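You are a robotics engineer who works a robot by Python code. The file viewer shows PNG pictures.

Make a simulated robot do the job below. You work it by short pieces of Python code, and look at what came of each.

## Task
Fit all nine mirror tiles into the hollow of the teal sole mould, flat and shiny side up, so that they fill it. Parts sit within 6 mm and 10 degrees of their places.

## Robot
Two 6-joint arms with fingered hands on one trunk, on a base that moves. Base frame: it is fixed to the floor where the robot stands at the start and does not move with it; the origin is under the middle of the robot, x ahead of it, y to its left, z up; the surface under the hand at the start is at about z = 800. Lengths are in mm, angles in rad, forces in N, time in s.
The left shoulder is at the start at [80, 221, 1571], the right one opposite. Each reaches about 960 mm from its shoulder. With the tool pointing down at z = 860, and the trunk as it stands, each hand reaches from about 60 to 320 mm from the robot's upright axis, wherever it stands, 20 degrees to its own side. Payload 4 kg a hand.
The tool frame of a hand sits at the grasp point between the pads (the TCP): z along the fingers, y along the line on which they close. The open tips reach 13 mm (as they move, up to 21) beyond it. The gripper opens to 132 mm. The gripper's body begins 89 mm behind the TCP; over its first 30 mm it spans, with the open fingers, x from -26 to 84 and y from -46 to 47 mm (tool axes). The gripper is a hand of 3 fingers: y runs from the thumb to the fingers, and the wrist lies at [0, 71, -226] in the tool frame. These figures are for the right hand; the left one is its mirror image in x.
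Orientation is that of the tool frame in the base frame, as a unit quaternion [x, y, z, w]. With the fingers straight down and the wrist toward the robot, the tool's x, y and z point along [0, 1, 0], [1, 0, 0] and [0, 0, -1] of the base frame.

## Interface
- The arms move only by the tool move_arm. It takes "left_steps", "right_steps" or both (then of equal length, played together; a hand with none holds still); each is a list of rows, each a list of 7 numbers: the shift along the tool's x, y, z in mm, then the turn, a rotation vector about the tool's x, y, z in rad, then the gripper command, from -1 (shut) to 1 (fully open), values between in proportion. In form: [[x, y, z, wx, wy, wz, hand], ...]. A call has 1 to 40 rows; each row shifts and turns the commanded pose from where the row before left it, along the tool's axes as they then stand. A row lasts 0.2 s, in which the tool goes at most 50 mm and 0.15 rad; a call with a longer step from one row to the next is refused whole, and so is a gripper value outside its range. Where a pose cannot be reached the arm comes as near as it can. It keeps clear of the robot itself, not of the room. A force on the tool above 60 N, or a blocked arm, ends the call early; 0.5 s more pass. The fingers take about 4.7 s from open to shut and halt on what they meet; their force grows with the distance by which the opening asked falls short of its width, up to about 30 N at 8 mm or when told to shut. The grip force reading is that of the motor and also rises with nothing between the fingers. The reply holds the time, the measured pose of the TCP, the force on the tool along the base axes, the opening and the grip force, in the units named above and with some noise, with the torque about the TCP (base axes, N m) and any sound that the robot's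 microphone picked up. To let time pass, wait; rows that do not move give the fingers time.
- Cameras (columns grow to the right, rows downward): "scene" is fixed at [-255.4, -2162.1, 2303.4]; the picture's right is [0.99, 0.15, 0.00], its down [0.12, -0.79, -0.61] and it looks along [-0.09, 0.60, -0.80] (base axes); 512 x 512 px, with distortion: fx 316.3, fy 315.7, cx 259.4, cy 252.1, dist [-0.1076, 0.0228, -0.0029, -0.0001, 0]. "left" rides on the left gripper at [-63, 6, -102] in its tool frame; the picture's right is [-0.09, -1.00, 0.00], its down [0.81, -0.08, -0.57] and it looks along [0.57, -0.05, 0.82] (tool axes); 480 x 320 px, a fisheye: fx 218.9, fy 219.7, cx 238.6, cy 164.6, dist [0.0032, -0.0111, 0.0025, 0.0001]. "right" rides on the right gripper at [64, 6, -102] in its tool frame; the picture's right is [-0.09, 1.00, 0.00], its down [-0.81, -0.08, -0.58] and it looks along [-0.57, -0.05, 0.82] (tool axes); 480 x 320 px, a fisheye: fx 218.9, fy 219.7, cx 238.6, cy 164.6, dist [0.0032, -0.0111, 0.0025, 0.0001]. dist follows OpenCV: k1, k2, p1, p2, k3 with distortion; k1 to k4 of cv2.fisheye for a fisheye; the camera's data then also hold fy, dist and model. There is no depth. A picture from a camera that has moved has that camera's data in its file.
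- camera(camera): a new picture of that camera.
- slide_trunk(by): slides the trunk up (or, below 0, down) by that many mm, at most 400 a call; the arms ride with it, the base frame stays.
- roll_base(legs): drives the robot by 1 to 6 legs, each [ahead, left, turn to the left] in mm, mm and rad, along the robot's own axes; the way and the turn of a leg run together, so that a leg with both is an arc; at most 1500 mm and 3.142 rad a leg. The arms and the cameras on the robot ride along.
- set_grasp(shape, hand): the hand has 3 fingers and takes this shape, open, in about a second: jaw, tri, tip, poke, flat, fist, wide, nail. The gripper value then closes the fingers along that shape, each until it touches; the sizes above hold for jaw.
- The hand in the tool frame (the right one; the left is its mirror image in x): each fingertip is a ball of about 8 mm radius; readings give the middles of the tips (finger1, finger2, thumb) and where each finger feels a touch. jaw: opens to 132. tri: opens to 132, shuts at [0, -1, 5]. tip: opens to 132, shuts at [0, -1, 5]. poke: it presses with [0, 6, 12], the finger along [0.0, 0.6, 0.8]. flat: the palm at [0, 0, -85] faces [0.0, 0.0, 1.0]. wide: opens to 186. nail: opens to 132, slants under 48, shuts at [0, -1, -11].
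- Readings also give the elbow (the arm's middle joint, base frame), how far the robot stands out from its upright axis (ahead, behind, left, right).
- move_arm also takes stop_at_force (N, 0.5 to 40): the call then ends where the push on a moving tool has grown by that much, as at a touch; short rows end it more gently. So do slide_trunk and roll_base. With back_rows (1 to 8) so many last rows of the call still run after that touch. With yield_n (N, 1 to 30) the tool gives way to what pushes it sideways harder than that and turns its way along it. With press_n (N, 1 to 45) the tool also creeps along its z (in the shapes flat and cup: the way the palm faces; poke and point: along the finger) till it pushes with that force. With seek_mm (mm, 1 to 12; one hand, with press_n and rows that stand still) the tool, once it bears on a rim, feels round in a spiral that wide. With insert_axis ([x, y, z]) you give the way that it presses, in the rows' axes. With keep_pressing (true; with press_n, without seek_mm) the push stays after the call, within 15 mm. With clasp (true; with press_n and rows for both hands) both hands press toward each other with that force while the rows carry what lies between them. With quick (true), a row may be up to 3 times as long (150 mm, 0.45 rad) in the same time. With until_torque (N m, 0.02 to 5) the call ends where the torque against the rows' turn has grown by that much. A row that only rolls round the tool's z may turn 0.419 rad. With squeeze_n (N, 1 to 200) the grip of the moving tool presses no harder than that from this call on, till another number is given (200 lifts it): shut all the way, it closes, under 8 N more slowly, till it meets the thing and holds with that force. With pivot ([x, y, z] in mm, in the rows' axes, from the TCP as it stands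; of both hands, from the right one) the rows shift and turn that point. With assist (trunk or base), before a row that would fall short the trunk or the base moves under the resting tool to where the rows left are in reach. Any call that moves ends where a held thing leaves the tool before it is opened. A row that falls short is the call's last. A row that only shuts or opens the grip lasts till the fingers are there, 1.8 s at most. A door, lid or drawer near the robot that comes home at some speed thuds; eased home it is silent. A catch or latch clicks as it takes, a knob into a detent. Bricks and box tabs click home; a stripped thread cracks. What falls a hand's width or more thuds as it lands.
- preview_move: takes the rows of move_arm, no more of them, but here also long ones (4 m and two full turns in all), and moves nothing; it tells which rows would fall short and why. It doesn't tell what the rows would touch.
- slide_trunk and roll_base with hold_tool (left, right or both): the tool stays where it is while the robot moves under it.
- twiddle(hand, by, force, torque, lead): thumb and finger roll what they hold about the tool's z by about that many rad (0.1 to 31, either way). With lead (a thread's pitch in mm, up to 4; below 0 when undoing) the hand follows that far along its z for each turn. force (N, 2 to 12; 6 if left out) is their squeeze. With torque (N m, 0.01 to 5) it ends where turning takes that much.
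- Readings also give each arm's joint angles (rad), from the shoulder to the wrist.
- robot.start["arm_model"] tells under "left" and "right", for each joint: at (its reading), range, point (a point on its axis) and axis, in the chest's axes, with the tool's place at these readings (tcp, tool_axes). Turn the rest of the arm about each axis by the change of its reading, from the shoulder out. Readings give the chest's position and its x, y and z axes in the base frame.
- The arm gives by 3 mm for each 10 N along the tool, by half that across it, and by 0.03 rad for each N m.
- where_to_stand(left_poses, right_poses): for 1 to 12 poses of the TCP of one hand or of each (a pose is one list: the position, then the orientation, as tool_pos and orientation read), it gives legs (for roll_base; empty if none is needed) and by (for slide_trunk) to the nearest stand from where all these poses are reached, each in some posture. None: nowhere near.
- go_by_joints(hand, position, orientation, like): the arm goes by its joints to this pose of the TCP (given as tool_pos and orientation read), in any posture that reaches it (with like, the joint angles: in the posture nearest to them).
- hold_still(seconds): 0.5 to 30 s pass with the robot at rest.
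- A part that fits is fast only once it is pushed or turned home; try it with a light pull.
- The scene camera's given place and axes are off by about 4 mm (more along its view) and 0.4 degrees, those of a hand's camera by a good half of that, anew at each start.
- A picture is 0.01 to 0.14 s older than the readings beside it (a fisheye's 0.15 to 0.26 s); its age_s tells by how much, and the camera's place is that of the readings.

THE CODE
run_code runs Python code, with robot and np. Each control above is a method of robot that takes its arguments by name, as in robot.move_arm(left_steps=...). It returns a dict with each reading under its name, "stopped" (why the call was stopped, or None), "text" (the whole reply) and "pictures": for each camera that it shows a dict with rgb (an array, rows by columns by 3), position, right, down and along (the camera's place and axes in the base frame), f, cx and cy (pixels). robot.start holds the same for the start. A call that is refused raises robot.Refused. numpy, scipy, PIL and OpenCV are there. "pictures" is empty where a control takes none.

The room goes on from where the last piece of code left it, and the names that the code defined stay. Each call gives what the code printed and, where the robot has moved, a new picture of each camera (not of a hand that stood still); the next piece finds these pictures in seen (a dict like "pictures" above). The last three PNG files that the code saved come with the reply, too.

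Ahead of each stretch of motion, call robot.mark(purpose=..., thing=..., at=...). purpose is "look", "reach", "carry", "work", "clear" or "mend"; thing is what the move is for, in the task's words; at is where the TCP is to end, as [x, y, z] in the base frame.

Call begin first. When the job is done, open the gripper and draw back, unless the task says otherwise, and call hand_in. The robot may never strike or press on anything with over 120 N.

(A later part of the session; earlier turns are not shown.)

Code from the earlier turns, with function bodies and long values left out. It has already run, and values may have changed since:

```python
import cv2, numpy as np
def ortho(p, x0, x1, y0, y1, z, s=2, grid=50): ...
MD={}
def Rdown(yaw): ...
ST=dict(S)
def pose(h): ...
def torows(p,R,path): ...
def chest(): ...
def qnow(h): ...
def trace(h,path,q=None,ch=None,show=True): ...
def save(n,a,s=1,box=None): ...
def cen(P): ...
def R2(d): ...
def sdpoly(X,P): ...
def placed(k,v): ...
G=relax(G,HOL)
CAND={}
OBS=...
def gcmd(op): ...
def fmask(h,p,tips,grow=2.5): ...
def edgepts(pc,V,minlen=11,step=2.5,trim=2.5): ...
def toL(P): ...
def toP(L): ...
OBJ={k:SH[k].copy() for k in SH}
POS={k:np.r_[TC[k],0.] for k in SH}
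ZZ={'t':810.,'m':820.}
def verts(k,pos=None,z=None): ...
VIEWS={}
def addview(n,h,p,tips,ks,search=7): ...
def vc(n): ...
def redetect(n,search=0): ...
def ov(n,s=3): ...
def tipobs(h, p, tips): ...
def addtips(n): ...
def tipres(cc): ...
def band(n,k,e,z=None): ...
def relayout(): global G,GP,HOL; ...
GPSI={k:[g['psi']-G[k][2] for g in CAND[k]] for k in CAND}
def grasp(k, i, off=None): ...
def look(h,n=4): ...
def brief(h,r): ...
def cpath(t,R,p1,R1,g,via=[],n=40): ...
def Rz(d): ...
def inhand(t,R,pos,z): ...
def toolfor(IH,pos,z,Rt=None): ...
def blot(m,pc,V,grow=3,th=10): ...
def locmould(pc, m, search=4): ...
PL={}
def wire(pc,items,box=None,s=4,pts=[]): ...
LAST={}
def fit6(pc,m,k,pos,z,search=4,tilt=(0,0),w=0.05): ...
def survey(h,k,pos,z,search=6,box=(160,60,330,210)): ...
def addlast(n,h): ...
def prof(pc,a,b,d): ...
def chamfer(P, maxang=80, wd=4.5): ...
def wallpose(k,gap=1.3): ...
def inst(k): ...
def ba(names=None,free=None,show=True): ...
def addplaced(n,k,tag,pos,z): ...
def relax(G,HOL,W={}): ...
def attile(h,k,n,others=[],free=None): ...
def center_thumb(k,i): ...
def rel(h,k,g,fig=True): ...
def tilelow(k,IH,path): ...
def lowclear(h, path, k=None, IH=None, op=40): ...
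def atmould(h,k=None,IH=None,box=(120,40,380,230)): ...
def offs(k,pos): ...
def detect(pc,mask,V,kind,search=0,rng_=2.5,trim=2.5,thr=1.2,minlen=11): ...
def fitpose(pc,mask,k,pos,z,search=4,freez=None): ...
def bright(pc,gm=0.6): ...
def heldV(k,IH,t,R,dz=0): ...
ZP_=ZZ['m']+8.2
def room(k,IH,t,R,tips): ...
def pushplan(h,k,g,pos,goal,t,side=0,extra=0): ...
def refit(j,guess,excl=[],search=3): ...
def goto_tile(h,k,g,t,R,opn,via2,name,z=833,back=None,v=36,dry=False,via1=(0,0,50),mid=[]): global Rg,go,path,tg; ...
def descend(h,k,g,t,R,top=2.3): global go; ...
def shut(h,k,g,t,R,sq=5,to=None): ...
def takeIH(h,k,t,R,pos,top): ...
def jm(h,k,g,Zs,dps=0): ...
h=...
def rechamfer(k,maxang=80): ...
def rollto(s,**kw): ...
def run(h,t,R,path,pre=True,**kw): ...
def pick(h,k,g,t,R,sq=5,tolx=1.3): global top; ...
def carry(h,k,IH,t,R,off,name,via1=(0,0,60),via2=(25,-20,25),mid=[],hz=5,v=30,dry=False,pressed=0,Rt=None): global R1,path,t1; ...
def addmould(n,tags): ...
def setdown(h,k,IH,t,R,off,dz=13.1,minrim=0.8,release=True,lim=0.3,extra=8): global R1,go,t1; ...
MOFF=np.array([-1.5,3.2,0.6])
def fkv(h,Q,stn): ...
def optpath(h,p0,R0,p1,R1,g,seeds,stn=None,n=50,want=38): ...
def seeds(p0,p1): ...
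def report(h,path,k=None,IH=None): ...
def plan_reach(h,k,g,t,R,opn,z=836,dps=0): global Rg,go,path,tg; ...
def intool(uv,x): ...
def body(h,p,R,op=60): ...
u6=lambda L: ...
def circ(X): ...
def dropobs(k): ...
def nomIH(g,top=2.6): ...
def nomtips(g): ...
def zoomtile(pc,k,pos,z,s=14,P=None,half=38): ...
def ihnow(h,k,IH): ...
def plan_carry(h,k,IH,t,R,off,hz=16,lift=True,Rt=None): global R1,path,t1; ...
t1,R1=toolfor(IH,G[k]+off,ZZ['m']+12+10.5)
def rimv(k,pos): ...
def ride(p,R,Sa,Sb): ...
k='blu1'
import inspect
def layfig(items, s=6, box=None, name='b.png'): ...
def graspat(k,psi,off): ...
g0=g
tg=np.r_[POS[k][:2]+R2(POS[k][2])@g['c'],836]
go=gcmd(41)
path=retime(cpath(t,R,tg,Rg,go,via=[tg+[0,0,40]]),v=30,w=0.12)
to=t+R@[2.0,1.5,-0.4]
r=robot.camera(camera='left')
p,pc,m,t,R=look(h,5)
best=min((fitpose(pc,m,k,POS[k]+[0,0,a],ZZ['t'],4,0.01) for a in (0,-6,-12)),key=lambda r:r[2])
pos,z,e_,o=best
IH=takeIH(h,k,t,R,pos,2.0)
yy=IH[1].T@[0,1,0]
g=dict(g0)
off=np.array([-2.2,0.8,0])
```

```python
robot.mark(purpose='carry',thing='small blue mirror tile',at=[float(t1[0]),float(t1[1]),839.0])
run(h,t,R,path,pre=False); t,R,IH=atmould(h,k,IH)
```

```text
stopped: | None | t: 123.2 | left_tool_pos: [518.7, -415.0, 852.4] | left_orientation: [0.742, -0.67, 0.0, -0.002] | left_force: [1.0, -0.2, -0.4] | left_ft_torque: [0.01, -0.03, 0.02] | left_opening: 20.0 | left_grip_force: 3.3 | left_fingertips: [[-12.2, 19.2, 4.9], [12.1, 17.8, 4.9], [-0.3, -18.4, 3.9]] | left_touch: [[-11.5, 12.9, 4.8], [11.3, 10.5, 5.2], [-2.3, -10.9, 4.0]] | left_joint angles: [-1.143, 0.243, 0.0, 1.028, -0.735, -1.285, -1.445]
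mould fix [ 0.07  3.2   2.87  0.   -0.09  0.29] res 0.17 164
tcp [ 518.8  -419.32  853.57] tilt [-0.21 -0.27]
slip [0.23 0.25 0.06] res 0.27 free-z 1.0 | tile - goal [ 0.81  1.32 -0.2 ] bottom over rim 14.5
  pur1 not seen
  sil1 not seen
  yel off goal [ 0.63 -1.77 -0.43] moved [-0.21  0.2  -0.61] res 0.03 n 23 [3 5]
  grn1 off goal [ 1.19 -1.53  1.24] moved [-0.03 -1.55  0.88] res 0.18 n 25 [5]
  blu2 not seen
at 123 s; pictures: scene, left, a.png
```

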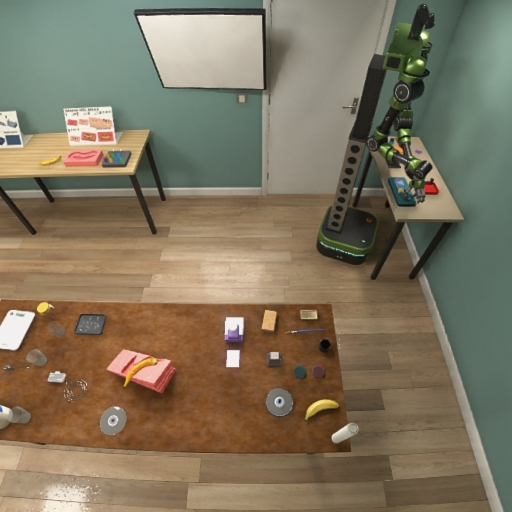

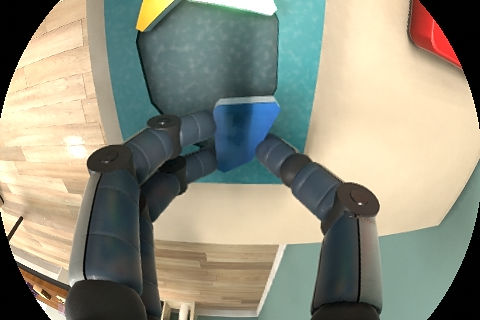

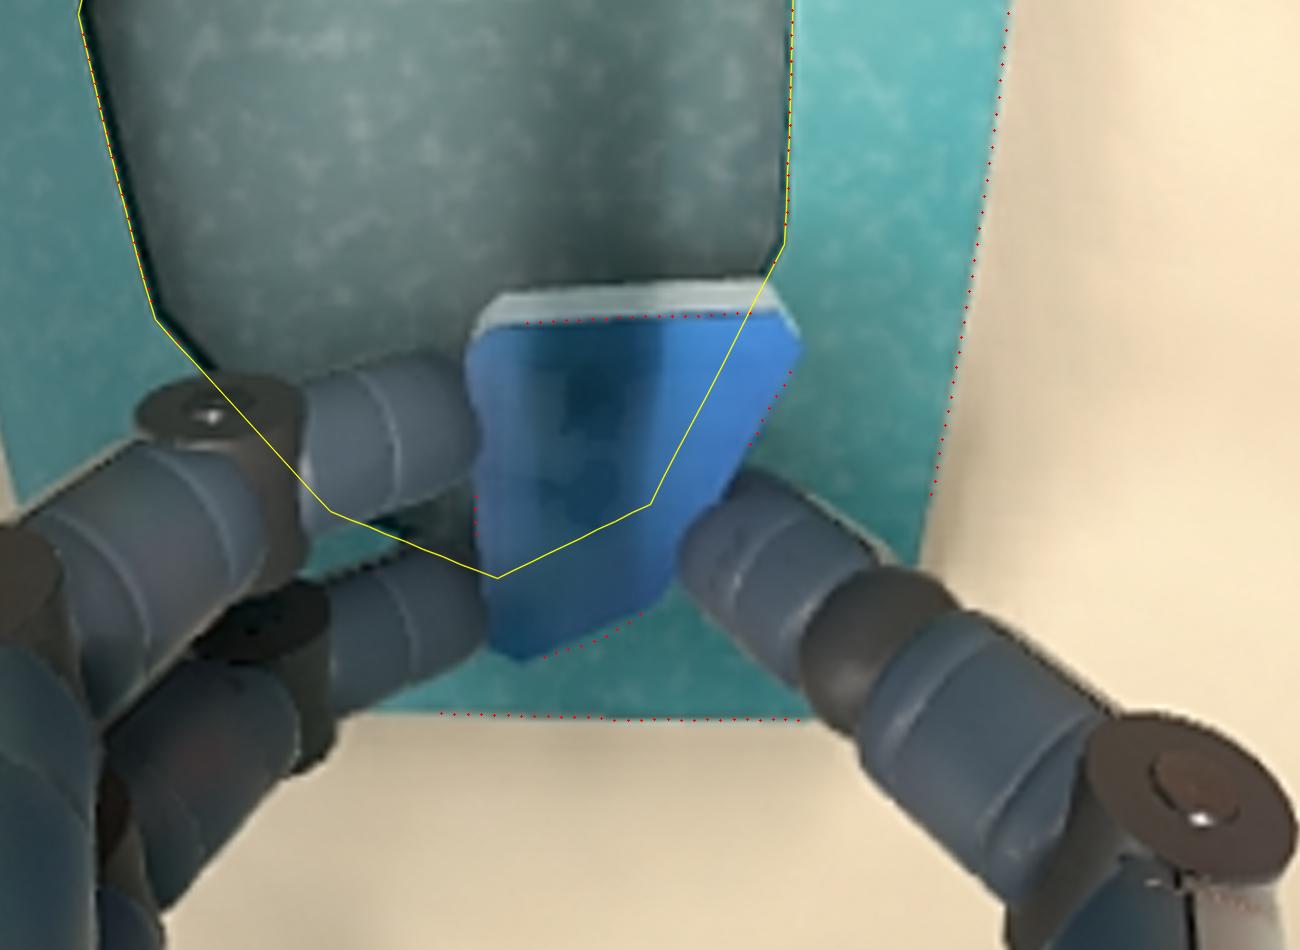

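```python
off=np.array([-1.8,1.3,0]); t,R=setdown(h,k,IH,t,R,off,dz=13.8,minrim=0.9,extra=8)
```

```text
plan {'rim': 3.2, 'balls_to_rim': array([26.,  6., -3.])}
stopped: | None | t: 124.6 | left_tool_pos: [516.0, -415.9, 838.2] | left_orientation: [0.741, -0.672, 0.003, 0.0] | left_force: [0.3, 0.1, 1.6] | left_ft_torque: [-0.01, 0.0, -0.01] | left_opening: 19.9 | left_grip_force: 3.2 | left_fingertips: [[-12.2, 19.2, 4.9], [11.7, 17.4, 5.7], [-0.3, -18.4, 3.9]] | left_touch: [[-11.5, 12.9, 5.1], [11.4, 10.8, 4.1], [-1.8, -13.6, 8.5]] | left_joint angles: [-1.15, 0.255, 0.0, 0.963, -0.747, -1.243, -1.396]
mould fix [ 1.83  1.86  3.01  0.07 -0.03  0.29] res 0.15 180
tcp [ 515.97 -417.31  838.9 ] tilt [ 0.3  -0.31]
slip [-0.09  0.05 -0.48] res 0.17 free-z 0.0 | tile - goal [-2.1   3.34 -0.7 ] bottom over rim -0.3
  pur1 not seen
  sil1 not seen
  yel off goal [ 0.59 -1.59 -0.26] moved [-0.24  0.39 -0.44] res 0.02 n 27 [3 5]
  grn1 off goal [ 1.18 -1.09  1.09] moved [-0.03 -1.13  0.73] res 0.31 n 29 [5]
  blu2 not seen
now {'rim': 3.7, 'balls_to_rim': array([27.,  9., -3.])} [-0.25  2.03 -0.04]
stopped: | None | t: 126.0 | left_tool_pos: [515.5, -415.4, 838.2] | left_orientation: [0.742, -0.67, 0.002, 0.0] | left_force: [-0.3, 1.1, 2.2] | left_mean force: [-0.49, -0.07, 1.22] | left_ft_torque: [0.01, -0.03, 0.01] | left_opening: 31.3 | left_grip_force: 0.1 | left_fingertips: [[-12.0, 23.6, 4.8], [11.9, 22.7, 4.8], [0.6, -24.5, 4.0]] | left_touch: [-, -, [-1.5, -27.7, 14.7]] | left_joint angles: [-1.15, 0.255, 0.0, 0.963, -0.747, -1.244, -1.396]
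mould fix [ 1.73  1.46  3.34  0.08 -0.03  0.33] res 0.17 184
tcp [ 515.37 -416.65  838.41] [ 513.12 -414.05  840.37]
6dof [ 512.93 -410.09  833.33 -120.68    1.38    1.09] off [-3.1   3.97] -1.7 0.18 corner z [833.9 833.9 832.9 832.8 832.8 833.4 833.6]
flat [ 512.94 -410.46 -120.91] 832.6 off [-3.09  3.6 ] -2.0 0.16 to rim [-32.5 -34.3  -8.4  -6.6  -5.5  -4.2  -7.9]
blu1 off [-3.15  3.88 -1.81] res 0.19 [1 3 4 6] 6dof z,tilt [833.36   1.34   1.23] rim 4.5
at 126 s; pictures: scene, left, a.png
```

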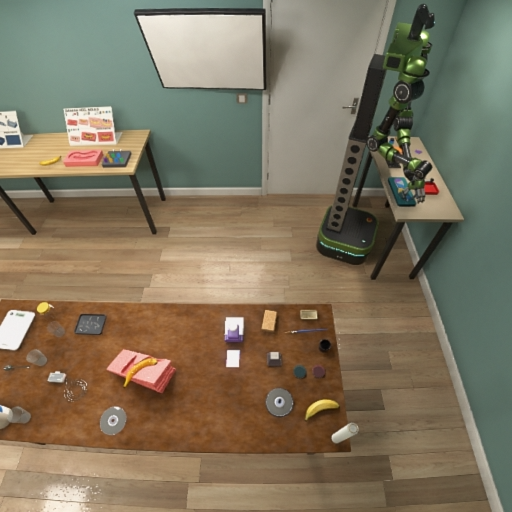

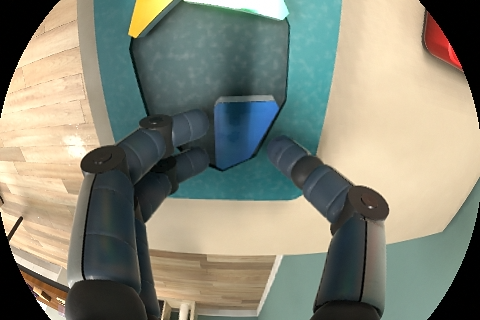

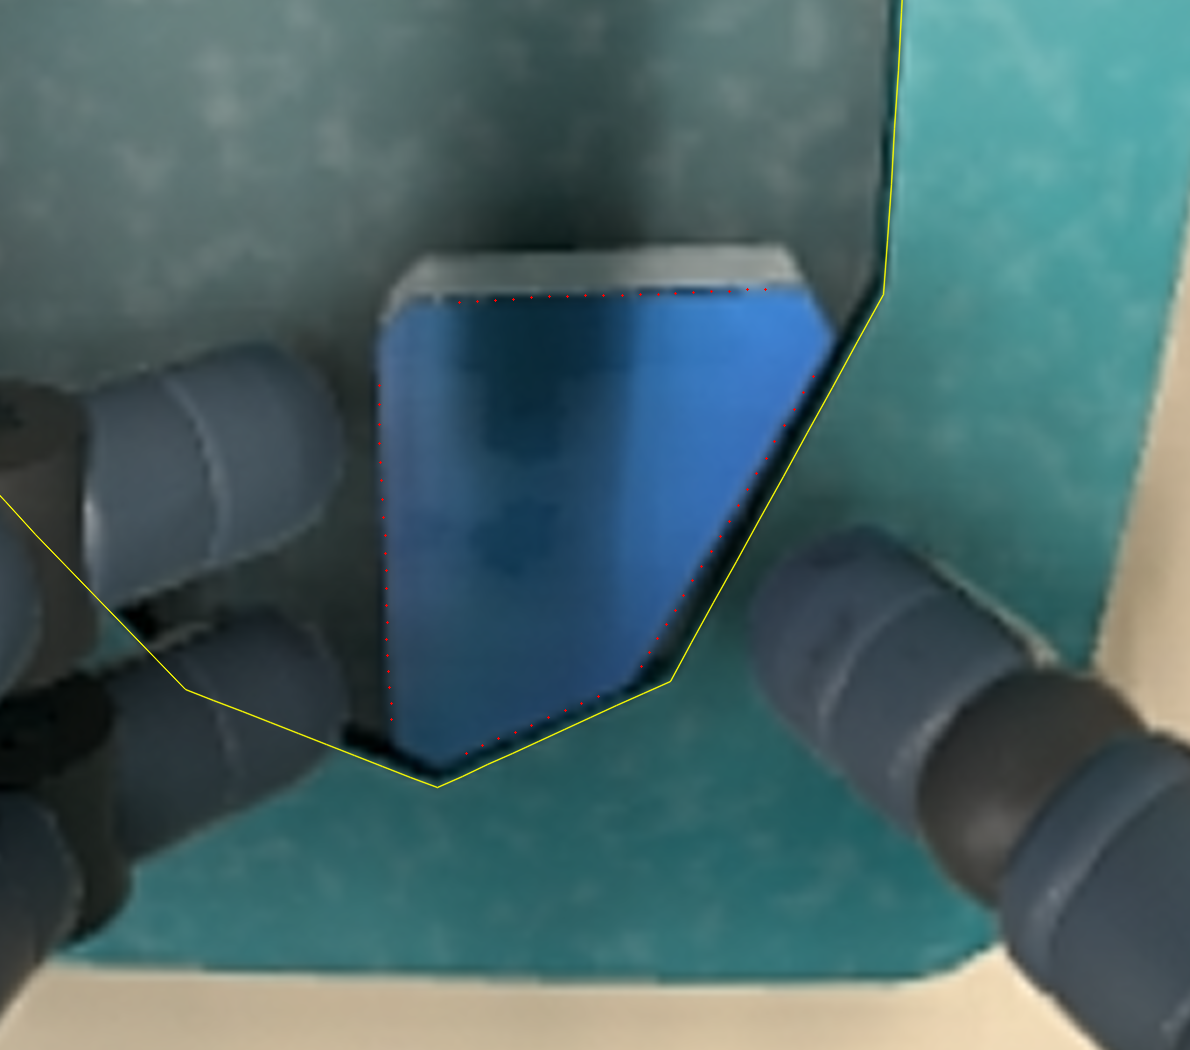

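```python
def tipsw(t,R,h='left'): return np.array(ST[h+'_fingertips'])@R.T+t
def tool_for_tip(i,xy,psi,z,h='left'):
    Rg=Rdown(psi); o=Rg@np.array(ST[h+'_fingertips'][i]); return np.r_[np.array(xy)-o[:2],z],Rg
def tipgaps(t,R,polys):
    B=tipsw(t,R)[:,:2]; return {j:(sdpoly(B,P)-7.7).round(1) for j,P in polys.items() if sdpoly(B,P).min()<16}
Pn=placed(k,PL[k]); goal=G[k]+[0.5,-0.7,0]; Pg=placed(k,goal); print(Pn,cen(Pn))
cpt=0.6*Pn[0]+0.4*Pn[1]; nrm=R2(np.degrees(toL(Pn)[0,0]))[:,0]; dv=0.6*Pg[0]+0.4*Pg[1]-cpt; u=dv/np.linalg.norm(dv); print(cpt,nrm,dv)
b0=cpt+7.6*nrm; ps=-184
ta,Ra=tool_for_tip(0,b0-2.5*u,ps,839.8); tb,_=tool_for_tip(0,b0+dv,ps,839.6)
tm=(t+ta)/2+[-0.5,0,0.7]; Rm=Rdown(-179)
for a,b in ((t,R),(tm,Rm),(ta,Ra)): print(a,tipgaps(a,b,{j:placed(j,PL[j]) for j in PL}))
print(tb,tipgaps(tb,Ra,{k:Pg}))
```

```text
[[ 502.9  -394.02]
 [ 500.1  -398.16]
 [ 505.57 -432.29]
 [ 510.21 -434.16]
 [ 524.09 -423.72]
 [ 531.98 -391.79]
 [ 528.48 -388.22]] [ 515.17 -408.9 ]
[ 501.78 -395.68] [-0.83  0.56] [ 3.23 -5.01]
[ 515.37 -416.65  838.41] {'blu1': array([2.9, 3.5, 5.5])}
[ 515.6  -409.79  839.8 ] {'blu1': array([0.6, 3. , 4.6])}
[ 516.83 -402.94  839.8 ] {'blu1': array([2.2, 1.3, 4.5])}
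[ 521.42 -410.05  839.6 ] {'blu1': array([-0.1,  0.9,  6.3])}
at 126 s; pictures: none, as the robot has not moved
```

```python
robot.mark(purpose='work',thing='small blue mirror tile',at=[float(v) for v in tb+MOFF])
tm=tm+[-1.2,0,0]
run(h,t,R,[(t+[-1,2,1.5],Rdown(-175),go),(tm+[0,1.5,0],Rm,go),(ta,Ra,go),(ta+0.4*(tb-ta),Ra,go),(ta+0.75*(tb-ta),Ra,go),(tb,Ra,go)],pre=False)
PL.pop(k); t,R,pos,z=survey(h,k,goal,ZP_,5); PL[k]=refit(k,pos)
```

```text
stopped: | None | t: 127.5 | left_tool_pos: [521.9, -407.8, 839.1] | left_orientation: [-0.685, 0.728, 0.002, 0.0] | left_force: [-0.9, 0.4, 0.9] | left_ft_torque: [0.01, 0.02, 0.0] | left_opening: 29.6 | left_grip_force: 0.1 | left_fingertips: [[-11.6, 23.6, 5.9], [11.9, 22.7, 4.8], [0.4, -24.7, 5.2]] | left_touch: [[-8.7, 18.5, 6.9], -, -] | left_joint angles: [-1.126, 0.201, 0.0, 1.042, -0.744, -1.148, -1.56]
mould fix [ 0.74  1.31  1.    0.02 -0.16  0.39] res 0.17 182
tcp [ 521.06 -408.67  839.84] [ 520.55 -407.07  839.94]
6dof [ 516.67 -414.06  832.9   241.48    0.35   -0.25] off [ 0.64 -0.01] 0.4 0.01 corner z [832.9 832.9 832.7 832.7 832.9 833.1 833.1]
flat [ 516.69 -414.17  241.38] 832.7 off [ 0.66 -0.11] 0.3 0.09 to rim [-28.5 -30.2  -4.9  -0.6  -0.6  -0.6  -4.9]
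blu1 off [0.61 0.26 0.38] res 0.17 [1 3 4 6] 6dof z,tilt [832.86   0.25  -0.3 ] rim 0.5
at 127 s; pictures: scene, left, a.png
```

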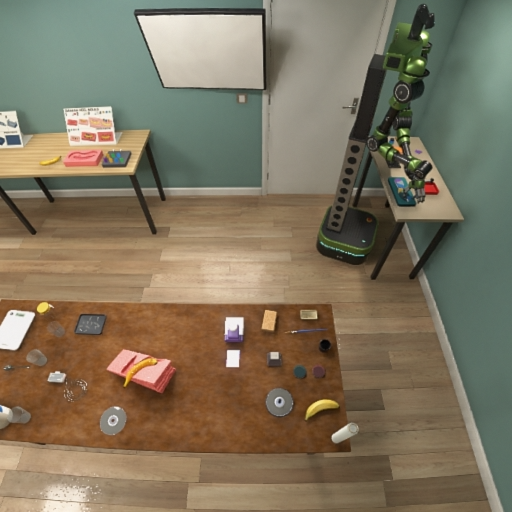

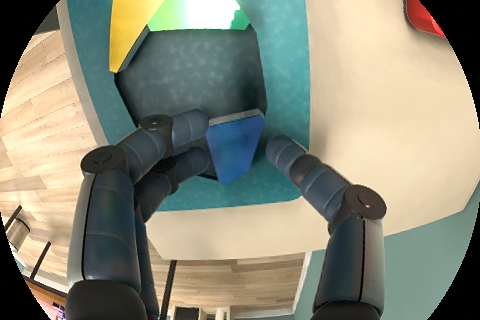

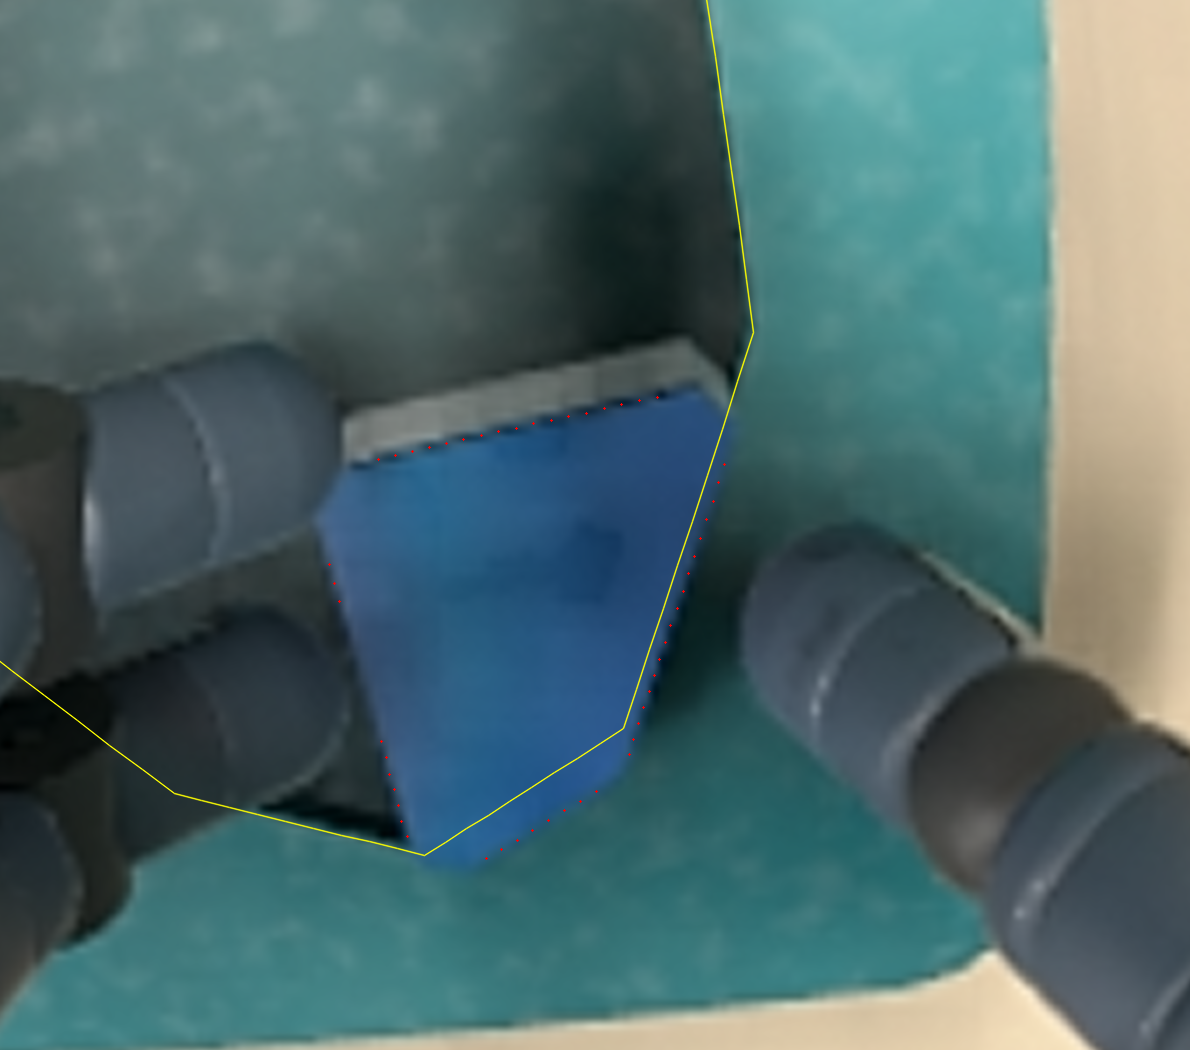

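```python
MOFF=np.array([-1.3,2.5,0.6]); tw=t+MOFF
k='grn2'; g=center_thumb(k,1); print(g,POS[k]); P=OBJ[k]; print(P,np.linalg.norm(np.roll(P,-1,0)-P,axis=1),np.degrees(toL(P)[:,0]))
plan_reach(h,k,g,tw+[-1,1,0],R,33,z=842)
print(robot.preview_move(left_steps=torows(tw,R,path))['text']); print(OBS)
print([ (n,[j for j in v.get('obs',{})]) for n,v in VIEWS.items() if k in v.get('obs',{})] if 'obs' in list(VIEWS.values())[0] else list(VIEWS.values())[0].keys())
```

```text
{'psi': np.float64(-70.50084581197393), 'c': array([-0.15,  2.94]), 'w': np.float64(32.6), 'ang': array([  0.  ,  -0.  , -13.83])} [339.21 346.62   0.  ]
[[-12.51 -14.2 ]
 [ -8.67 -17.39]
 [ 19.04  -7.58]
 [ 31.02   6.3 ]
 [ 29.52  11.07]
 [ -3.45  19.53]
 [ -7.63  16.78]] [ 5.   29.39 18.34  5.   34.04  5.   31.36] [-129.73  -70.5   -40.8    17.41   75.62  123.33  171.04]
cost 11.2; cost 9.6; 24 margin 0.08 err 0.10 elbow 1.07 dq 0.19 end q [ 1.78 -0.22  1.51 -0.38 -0.66 -2.56] {'lwall': 63, 'stack': 39, 'shoe': 41, 'bar': 39, 'post': 39, 'toe': 54, 'sign': 69, 'rack': 48, 'tray': 57, 'heel1': 45, 'heel2': 45, 'heel3': 43} [5, 15, 28, 35, 42, 55, 58, 60, 80, 81, 81, 81, 82, 82, 82, 83, 83, 83, 81, 77, 70, 57, 38, 27]
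[[ 519.  541.  559.  573.  582.  587.  582.  562.  522.  464.  393.  339.]
 [-405. -353. -270. -186. -101.  -15.   70.  153.  229.  291.  334.  350.]
 [ 854.  882.  892.  896.  898.  899.  899.  900.  899.  893.  872.  842.]
 [   0.    1.    3.    4.    5.    5.    5.    5.    4.    3.    1.    0.]]
left hand would fall short: row 15, 16, 17, 18, 19, 20, 21, 22, 23, 24 (row 15: the arm would meet the robot's body; short by 23.0 mm and 0.052 rad; another posture of the arm reaches the last pose; with assist the robot looks for a place from which the rows are in reach)
left fingertips at the last pose, as now bent (base frame): [[333.0, 320.0, 833.0], [355.0, 329.0, 834.0], [328.0, 370.0, 834.0]]
{'stack': ((439, 170, 868), (439, 170, 912), 23), 'shoe': ((450, 90, 875), (470, 20, 890), 38), 'bar': ((433, -21, 928), (503, -11, 928), 4), 'post': ((503, -11, 928), (499, -7, 800), 4), 'toe': ((468, -8, 800), (468, -8, 905), 27), 'sign': ((594, 378, 850), (616, 250, 850), 5), 'rack': ((555, 378, 815), (580, 240, 815), 28), 'tray': ((660, -265, 775), (720, -255, 775), 65), 'heel1': ((426, 186, 863), (445, 189, 863), 9), 'heel2': ((445, 189, 863), (458, 172, 863), 9), 'heel3': ((458, 172, 863), (465, 120, 863), 11)}
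[('l1', ['blu1', 'grn1', 'grn2', 'pur2']), ('l2', ['grn2']), ('l3', ['grn2', 'grn1', 'pur1', 'pur2', 'sil2'])]
at 127 s; pictures: scene
```

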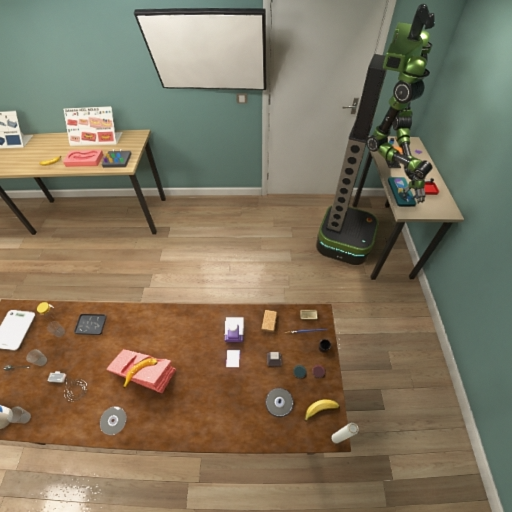

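```python
Q=trace(h,path,show=False); print(Q.round(2))
for i,c_ in enumerate(CAND[k]): print(i,c_['typ'],round(GPSI[k][i]),round(c_['psi']),c_['w'],c_['ang'],c_['over'])
```

```text
[[-1.12  0.19  1.07 -0.74 -1.16 -1.58  0.    0.75]
 [-1.12  0.17  1.12 -0.73 -1.18 -1.61  0.    0.75]
 [-1.09  0.14  1.21 -0.71 -1.24 -1.62  0.01  0.76]
 [-1.03  0.05  1.36 -0.68 -1.32 -1.63  0.07  0.68]
 [-0.96 -0.03  1.48 -0.66 -1.37 -1.64  0.05  0.64]
 [-0.88 -0.11  1.58 -0.65 -1.38 -1.66  0.04  0.62]
 [-0.79 -0.19  1.66 -0.63 -1.39 -1.67  0.05  0.62]
 [-0.69 -0.26  1.72 -0.62 -1.38 -1.69  0.07  0.63]
 [-0.57 -0.32  1.77 -0.62 -1.36 -1.71  0.1   0.65]
 [-0.43 -0.37  1.81 -0.61 -1.33 -1.74  0.    0.68]
 [-0.27 -0.4   1.84 -0.61 -1.3  -1.78  0.    0.71]
 [-0.1  -0.43  1.86 -0.61 -1.26 -1.83  0.    0.71]
 [ 0.09 -0.44  1.86 -0.6  -1.22 -1.89  0.    0.7 ]
 [ 0.28 -0.44  1.86 -0.6  -1.17 -1.96  0.07  0.7 ]
 [ 0.46 -0.43  1.86 -0.58 -1.13 -2.03  0.06  0.71]
 [ 0.64 -0.42  1.85 -0.57 -1.09 -2.11  0.07  0.72]
 [ 0.82 -0.4   1.83 -0.55 -1.05 -2.19  0.07  0.73]
 [ 0.99 -0.37  1.81 -0.52 -1.01 -2.27  0.07  0.73]
 [ 1.15 -0.35  1.79 -0.5  -0.97 -2.34  0.07  0.66]
 [ 1.3  -0.33  1.76 -0.47 -0.91 -2.41  0.06  0.56]
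 [ 1.45 -0.3   1.71 -0.44 -0.86 -2.47  0.06  0.42]
 [ 1.59 -0.27  1.65 -0.41 -0.79 -2.52  0.05  0.27]
 [ 1.72 -0.24  1.56 -0.39 -0.71 -2.55  0.04  0.14]
 [ 1.78 -0.22  1.51 -0.38 -0.66 -2.56  0.    0.08]]
0 strad 108 46 25.75 [ 61.76 -33.86   0.  ] {'pur2': 3.3, 'sil2': 11.7, 'blu1': 14.2}
1 edge -72 -134 34.5 [ 0.   -0.   -2.52] {'pur2': 13.0, 'sil2': 0.5, 'blu1': 2.4}
2 strad 144 82 31.875 [ 26.18 -69.43   2.  ] {'pur2': 7.2, 'sil2': 14.6, 'blu1': 8.1}
3 edge 170 108 36.25 [ 0.   -0.   28.18] {'pur2': 4.6, 'sil2': 14.8}
4 strad -10 -72 33.25 [ 84.38 -28.18  -0.  ] {'pur2': 0.7, 'sil2': 14.3, 'blu1': 8.1}
5 edge 74 12 31.5 [  0.     0.   -33.86] {'pur2': 2.5, 'blu1': 14.8}
6 strad -108 -170 29.75 [ 35.86 -82.38  -2.  ] {'sil2': 10.7, 'blu1': 14.3}
at 127 s; pictures: none, as the robot has not moved
```

```python
import re
stn=chest(); print(stn, ST['left_elbow'] if 'left_elbow' in ST else [x for x in ST])
def pvq(Qs):
    P_,R_=fkv(h,np.array(Qs),stn); t0,R0=pose(h); tx=robot.preview_move(left_steps=torows(t0,R0,[(a,b,go) for a,b in zip(P_,R_)]))['text']
    mm=re.search(r'short: row (\d+)',tx); return (int(mm.group(1))-1 if mm else None),tx
q0=qnow(h)
for j1 in (0.3,0.6,0.9,1.2,1.5,1.78):
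    qa=np.array([j1,0.2,1.1,-0.4,-0.8,-2.3]); Qs=[q0+(qa-q0)*s for s in np.linspace(0.1,1,10)]+[qa+np.array([0,-1,1.1,0,0,0])*d for d in np.arange(0.1,0.8,0.025)]
    i,tx=pvq(Qs); print(j1,None if i is None else Qs[i].round(2),re.findall(r'\(row[^;]*',tx))
print(MD[h]['rng'])
```

```text
(array([ 233.2, -187.7, 1571.7]), array([[ 0.97,  0.23,  0.  ],
       [-0.23,  0.97, -0.  ],
       [-0.  ,  0.  ,  1.  ]])) [389.0, -96.4, 1211.7]
0.3 [ 0.3  -0.55  1.92 -0.4  -0.8  -2.3 ] ["(row 37: the arm would meet the robot's body"]
0.6 [ 0.6  -0.45  1.82 -0.4  -0.8  -2.3 ] ["(row 33: the arm would meet the robot's body"]
0.9 [ 0.9  -0.45  1.82 -0.4  -0.8  -2.3 ] ["(row 33: the arm would meet the robot's body"]
1.2 None []
1.5 None []
1.78 None []
[[-1.87  1.87]
 [-1.15  2.16]
 [ 0.03  2.57]
 [-2.86  2.86]
 [-2.01  2.01]
 [-3.    3.  ]]
at 127 s; pictures: scene
```

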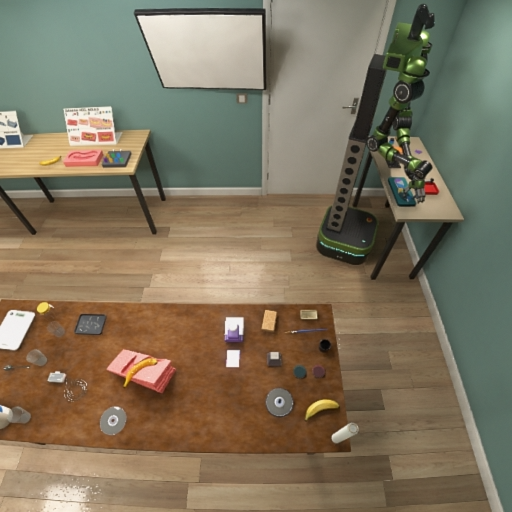

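```python
src=inspect.getsource(optpath).replace('np.maximum(0,-0.5-Q[:,1])*20','np.maximum(0,-0.28-Q[:,1])*30'); OPTSRC=src; exec(src,globals())
cl=plan_reach(h,k,g,tw+[-1,1,0],R,33,z=842)
Q=trace(h,path,show=False); print(Q[:,1].round(2))
pv=robot.preview_move(left_steps=torows(tw,R,path))['text']; print(pv)
if 'every row is in reach' in pv and cl>25:
    robot.mark(purpose='reach',thing='second green mirror tile',at=[float(tg[0]),float(tg[1]),815.5])
    run(h,tw,R,path,pre=False)
    p,pc,m,t,R=look(h,4); c=POS[k][:2]; s=10
    o=ortho(pc,c[0]-50,c[0]+50,c[1]-50,c[1]+50,ZZ['t'],s,10); P=verts(k)[:,:2]; cv2.polylines(o,[np.c_[(P[:,0]-c[0]+50)*s,(c[1]+50-P[:,1])*s].round().astype(np.int32)],True,(255,0,0),1); save('a.png',o)
```

```text
cost 21.8; cost 9.8; 24 margin 0.08 err 0.09 elbow 1.07 dq 0.17 end q [ 1.78 -0.22  1.51 -0.38 -0.66 -2.56] {'lwall': 63, 'stack': 40, 'shoe': 51, 'bar': 55, 'post': 54, 'toe': 64, 'sign': 63, 'rack': 40, 'tray': 48, 'heel1': 45, 'heel2': 45, 'heel3': 46} [5, 15, 29, 36, 40, 50, 49, 63, 61, 60, 60, 61, 63, 66, 69, 73, 76, 78, 78, 76, 69, 57, 39, 27]
[[ 519.  538.  562.  580.  592.  597.  590.  567.  524.  464.  392.  339.]
 [-405. -352. -270. -185. -100.  -14.   71.  154.  228.  288.  330.  350.]
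 [ 854.  881.  885.  883.  881.  881.  886.  893.  897.  894.  873.  842.]
 [   0.    3.    7.   10.   13.   15.   16.   15.   13.    9.    3.    0.]]
[ 0.19  0.17  0.14  0.06 -0.01 -0.07 -0.13 -0.18 -0.22 -0.25 -0.27 -0.28 -0.29 -0.29 -0.28 -0.28 -0.28 -0.28 -0.28 -0.28 -0.28 -0.26 -0.24 -0.22]
every row is in reach
left fingertips at the last pose, as now bent (base frame): [[333.0, 320.0, 833.0], [356.0, 329.0, 834.0], [328.0, 370.0, 834.0]]
stopped: | None | t: 132.8 | left_tool_pos: [339.5, 345.4, 843.8] | left_orientation: [0.985, 0.171, 0.0, 0.005] | left_force: [-0.4, -0.5, -0.5] | left_ft_torque: [-0.01, -0.02, 0.01] | left_opening: 42.5 | left_grip_force: 0.1 | left_fingertips: [[-12.5, 29.8, 5.4], [12.9, 30.2, 4.6], [0.0, -31.6, 4.4]] | left_joint angles: [1.803, -0.234, 0.0, 1.534, -0.353, -0.672, -2.592]
at 133 s; pictures: scene, left, a.png
```

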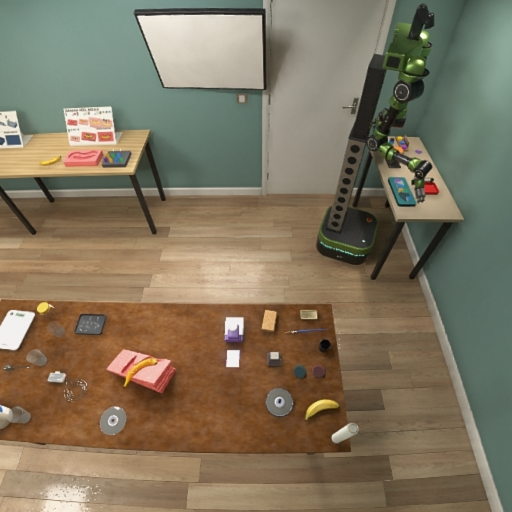

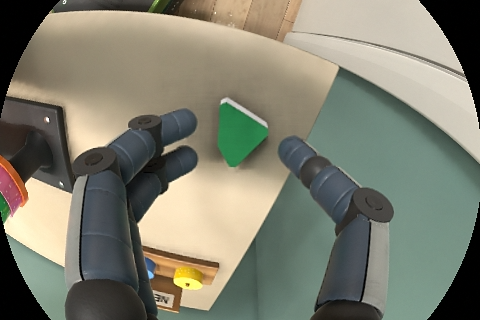

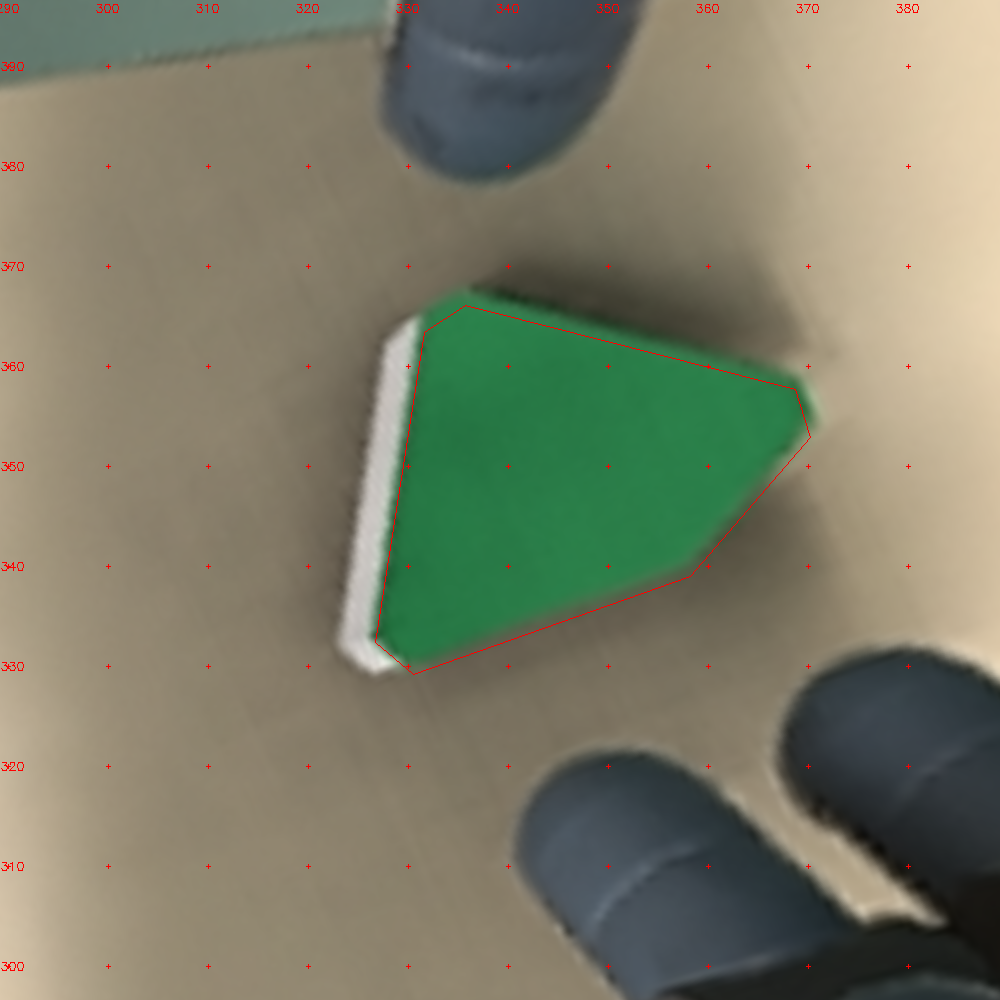

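```python
Gold=placed(k,G[k]); t,R=attile(h,k,'l10'); print(placed(k,G[k])-Gold)
g=center_thumb(k,1); P=OBJ[k]; x=R2(g['psi']+90)[:,0]; print(g,(P-g['c'])@x,(P-g['c'])@R2(g['psi'])[:,0],(cen(P)-g['c'])@x)
layfig([(k,G[k]+[-0.8,2.2,0],g)],8,(440,550,-455,-330))
```

```text
CC {'left': array([ 0.58,  0.68,  4.45, -0.14,  0.03,  0.  ]), 'right': array([ 1.2 ,  0.52, -5.07, -0.1 ,  0.33, -0.  ])}
z [812.75 825.15 833.59] [0.41 0.4  0.44]
l10 [-0.64 -0.38  0.07  0.02 -0.03 -0.  ] {'grn2': 0.02}
tcp [337.35 345.43 845.02] edges [ 5.   29.51 18.23  5.   34.14  5.   31.64] [-129.56  -70.29  -40.79   17.26   75.31  123.24  171.17]
[[0. 0.]
 [0. 0.]
 [0. 0.]
 [0. 0.]
 [0. 0.]
 [0. 0.]
 [0. 0.]]
{'psi': np.float64(-70.29032420710284), 'c': array([-0.24,  3.27]), 'w': np.float64(32.6), 'ang': array([ -0.  ,  -0.  , -13.53])} [-17.55 -14.99  14.52  30.39  30.6    2.43  -2.43] [ 12.08  16.37  16.37   7.4    2.4  -16.89 -15.72] 5.61529058185966
at 133 s; pictures: a.png, b.png
```

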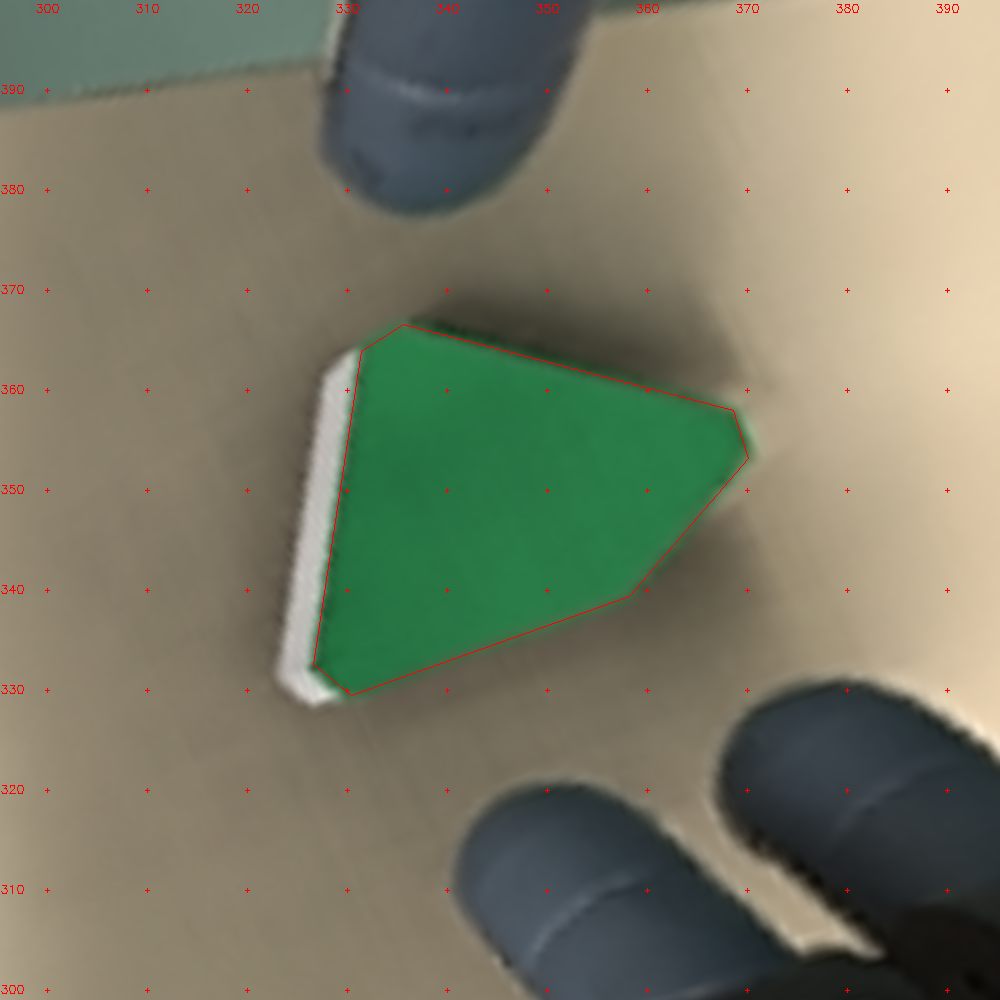

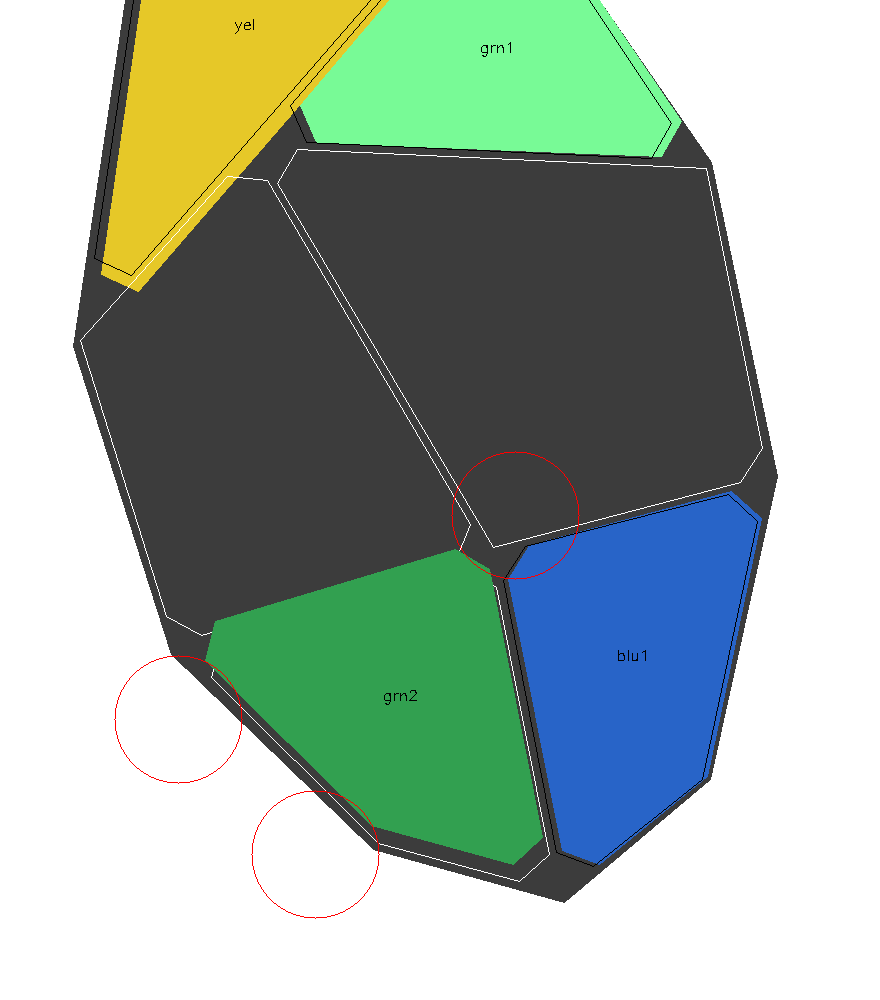

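```python
g['c']=g['c']+0.3*x; go=gcmd(46)
t,R,pos,z,c=descend(h,k,g,t,R,3.0); print(ST.get('left_touch'))
```

```text
stopped: | None | t: 133.9 | left_tool_pos: [339.2, 351.6, 815.1] | left_orientation: [0.985, 0.171, 0.0, -0.003] | left_force: [1.1, -0.5, 4.8] | left_ft_torque: [-0.13, -0.02, -0.01] | left_opening: 43.5 | left_grip_force: 0.0 | left_fingertips: [[-12.2, 31.4, 4.8], [11.8, 30.8, 5.5], [0.0, -31.6, 4.4]] | left_touch: [[-11.4, 31.5, 15.2], [12.5, 31.2, 15.2], -] | left_joint angles: [1.794, -0.19, 0.0, 1.4, -0.421, -0.579, -2.51]
tcp [339.44 351.39 815.83] tile [ 1.74 -0.73 -0.2 ] 811.8 res 0.09 | grasp point in tool [0.76 2.55 3.98] yaw err -0.1 tilt [-0.   -0.31]
[[-11.4, 31.5, 15.2], [12.5, 31.2, 15.2], None]
at 134 s; pictures: scene, left, a.png
```

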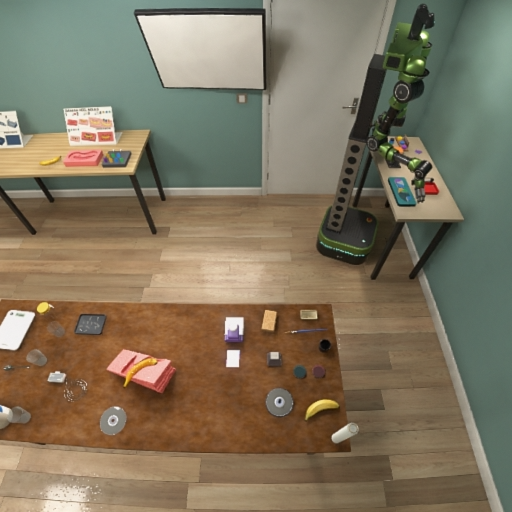

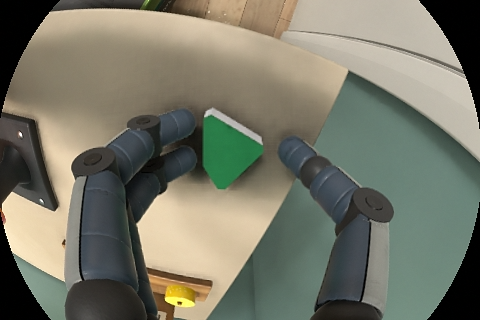

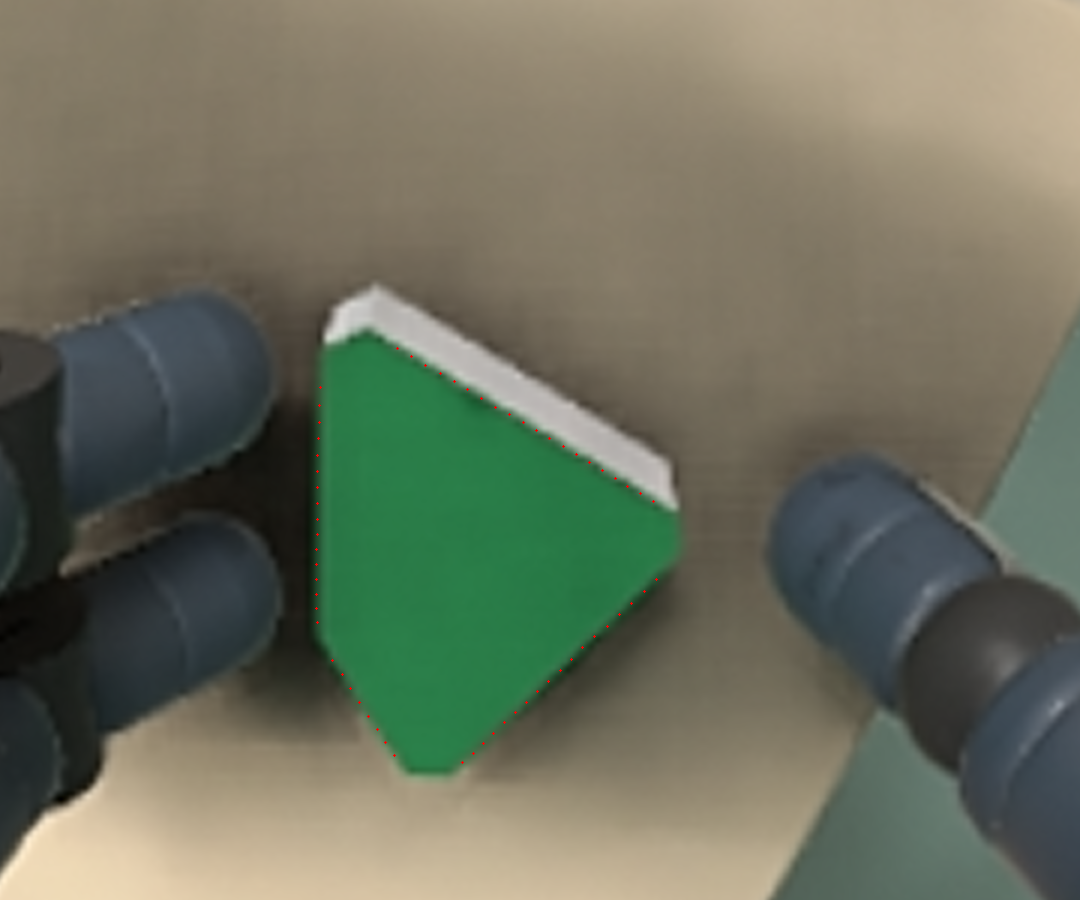

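```python
to=t+R@[0.2,2.0,-1.0]; run(h,t,R,[(to,R,gcmd(40)),(to,R,-1)],pre=False,squeeze_n=5)
t,R,pos,z,c=rel(h,k,g)
```

```text
stopped: | stopped in row 2 (left hand): the held thing left the tool; the commanded pose is now the measured one | t: 134.7 | left_tool_pos: [340.0, 349.3, 814.1] | left_orientation: [0.985, 0.171, -0.001, -0.003] | left_force: [0.2, -1.0, 2.1] | left_ft_torque: [-0.02, -0.04, -0.01] | left_opening: 35.1 | left_grip_force: 5.0 | left_fingertips: [[-11.9, 25.0, 4.6], [12.3, 24.9, 4.8], [0.3, -23.0, 2.6]] | left_touch: [[-10.6, 22.5, 10.1], [11.3, 20.8, 8.8], [1.2, -14.7, 3.1]] | left_joint angles: [1.792, -0.194, 0.0, 1.403, -0.422, -0.579, -2.506] | stopped in row 2 (left hand): the held thing left the tool; the commanded pose is now the measured one
tcp [338.52 349.99 814.74] tile [ 0.46 -1.55  0.36] 813.1 res 0.04 | grasp point in tool [0.59 1.86 1.61] yaw err 0.3 tilt [-0.08 -0.2 ]
at 135 s; pictures: scene, left, a.png
```

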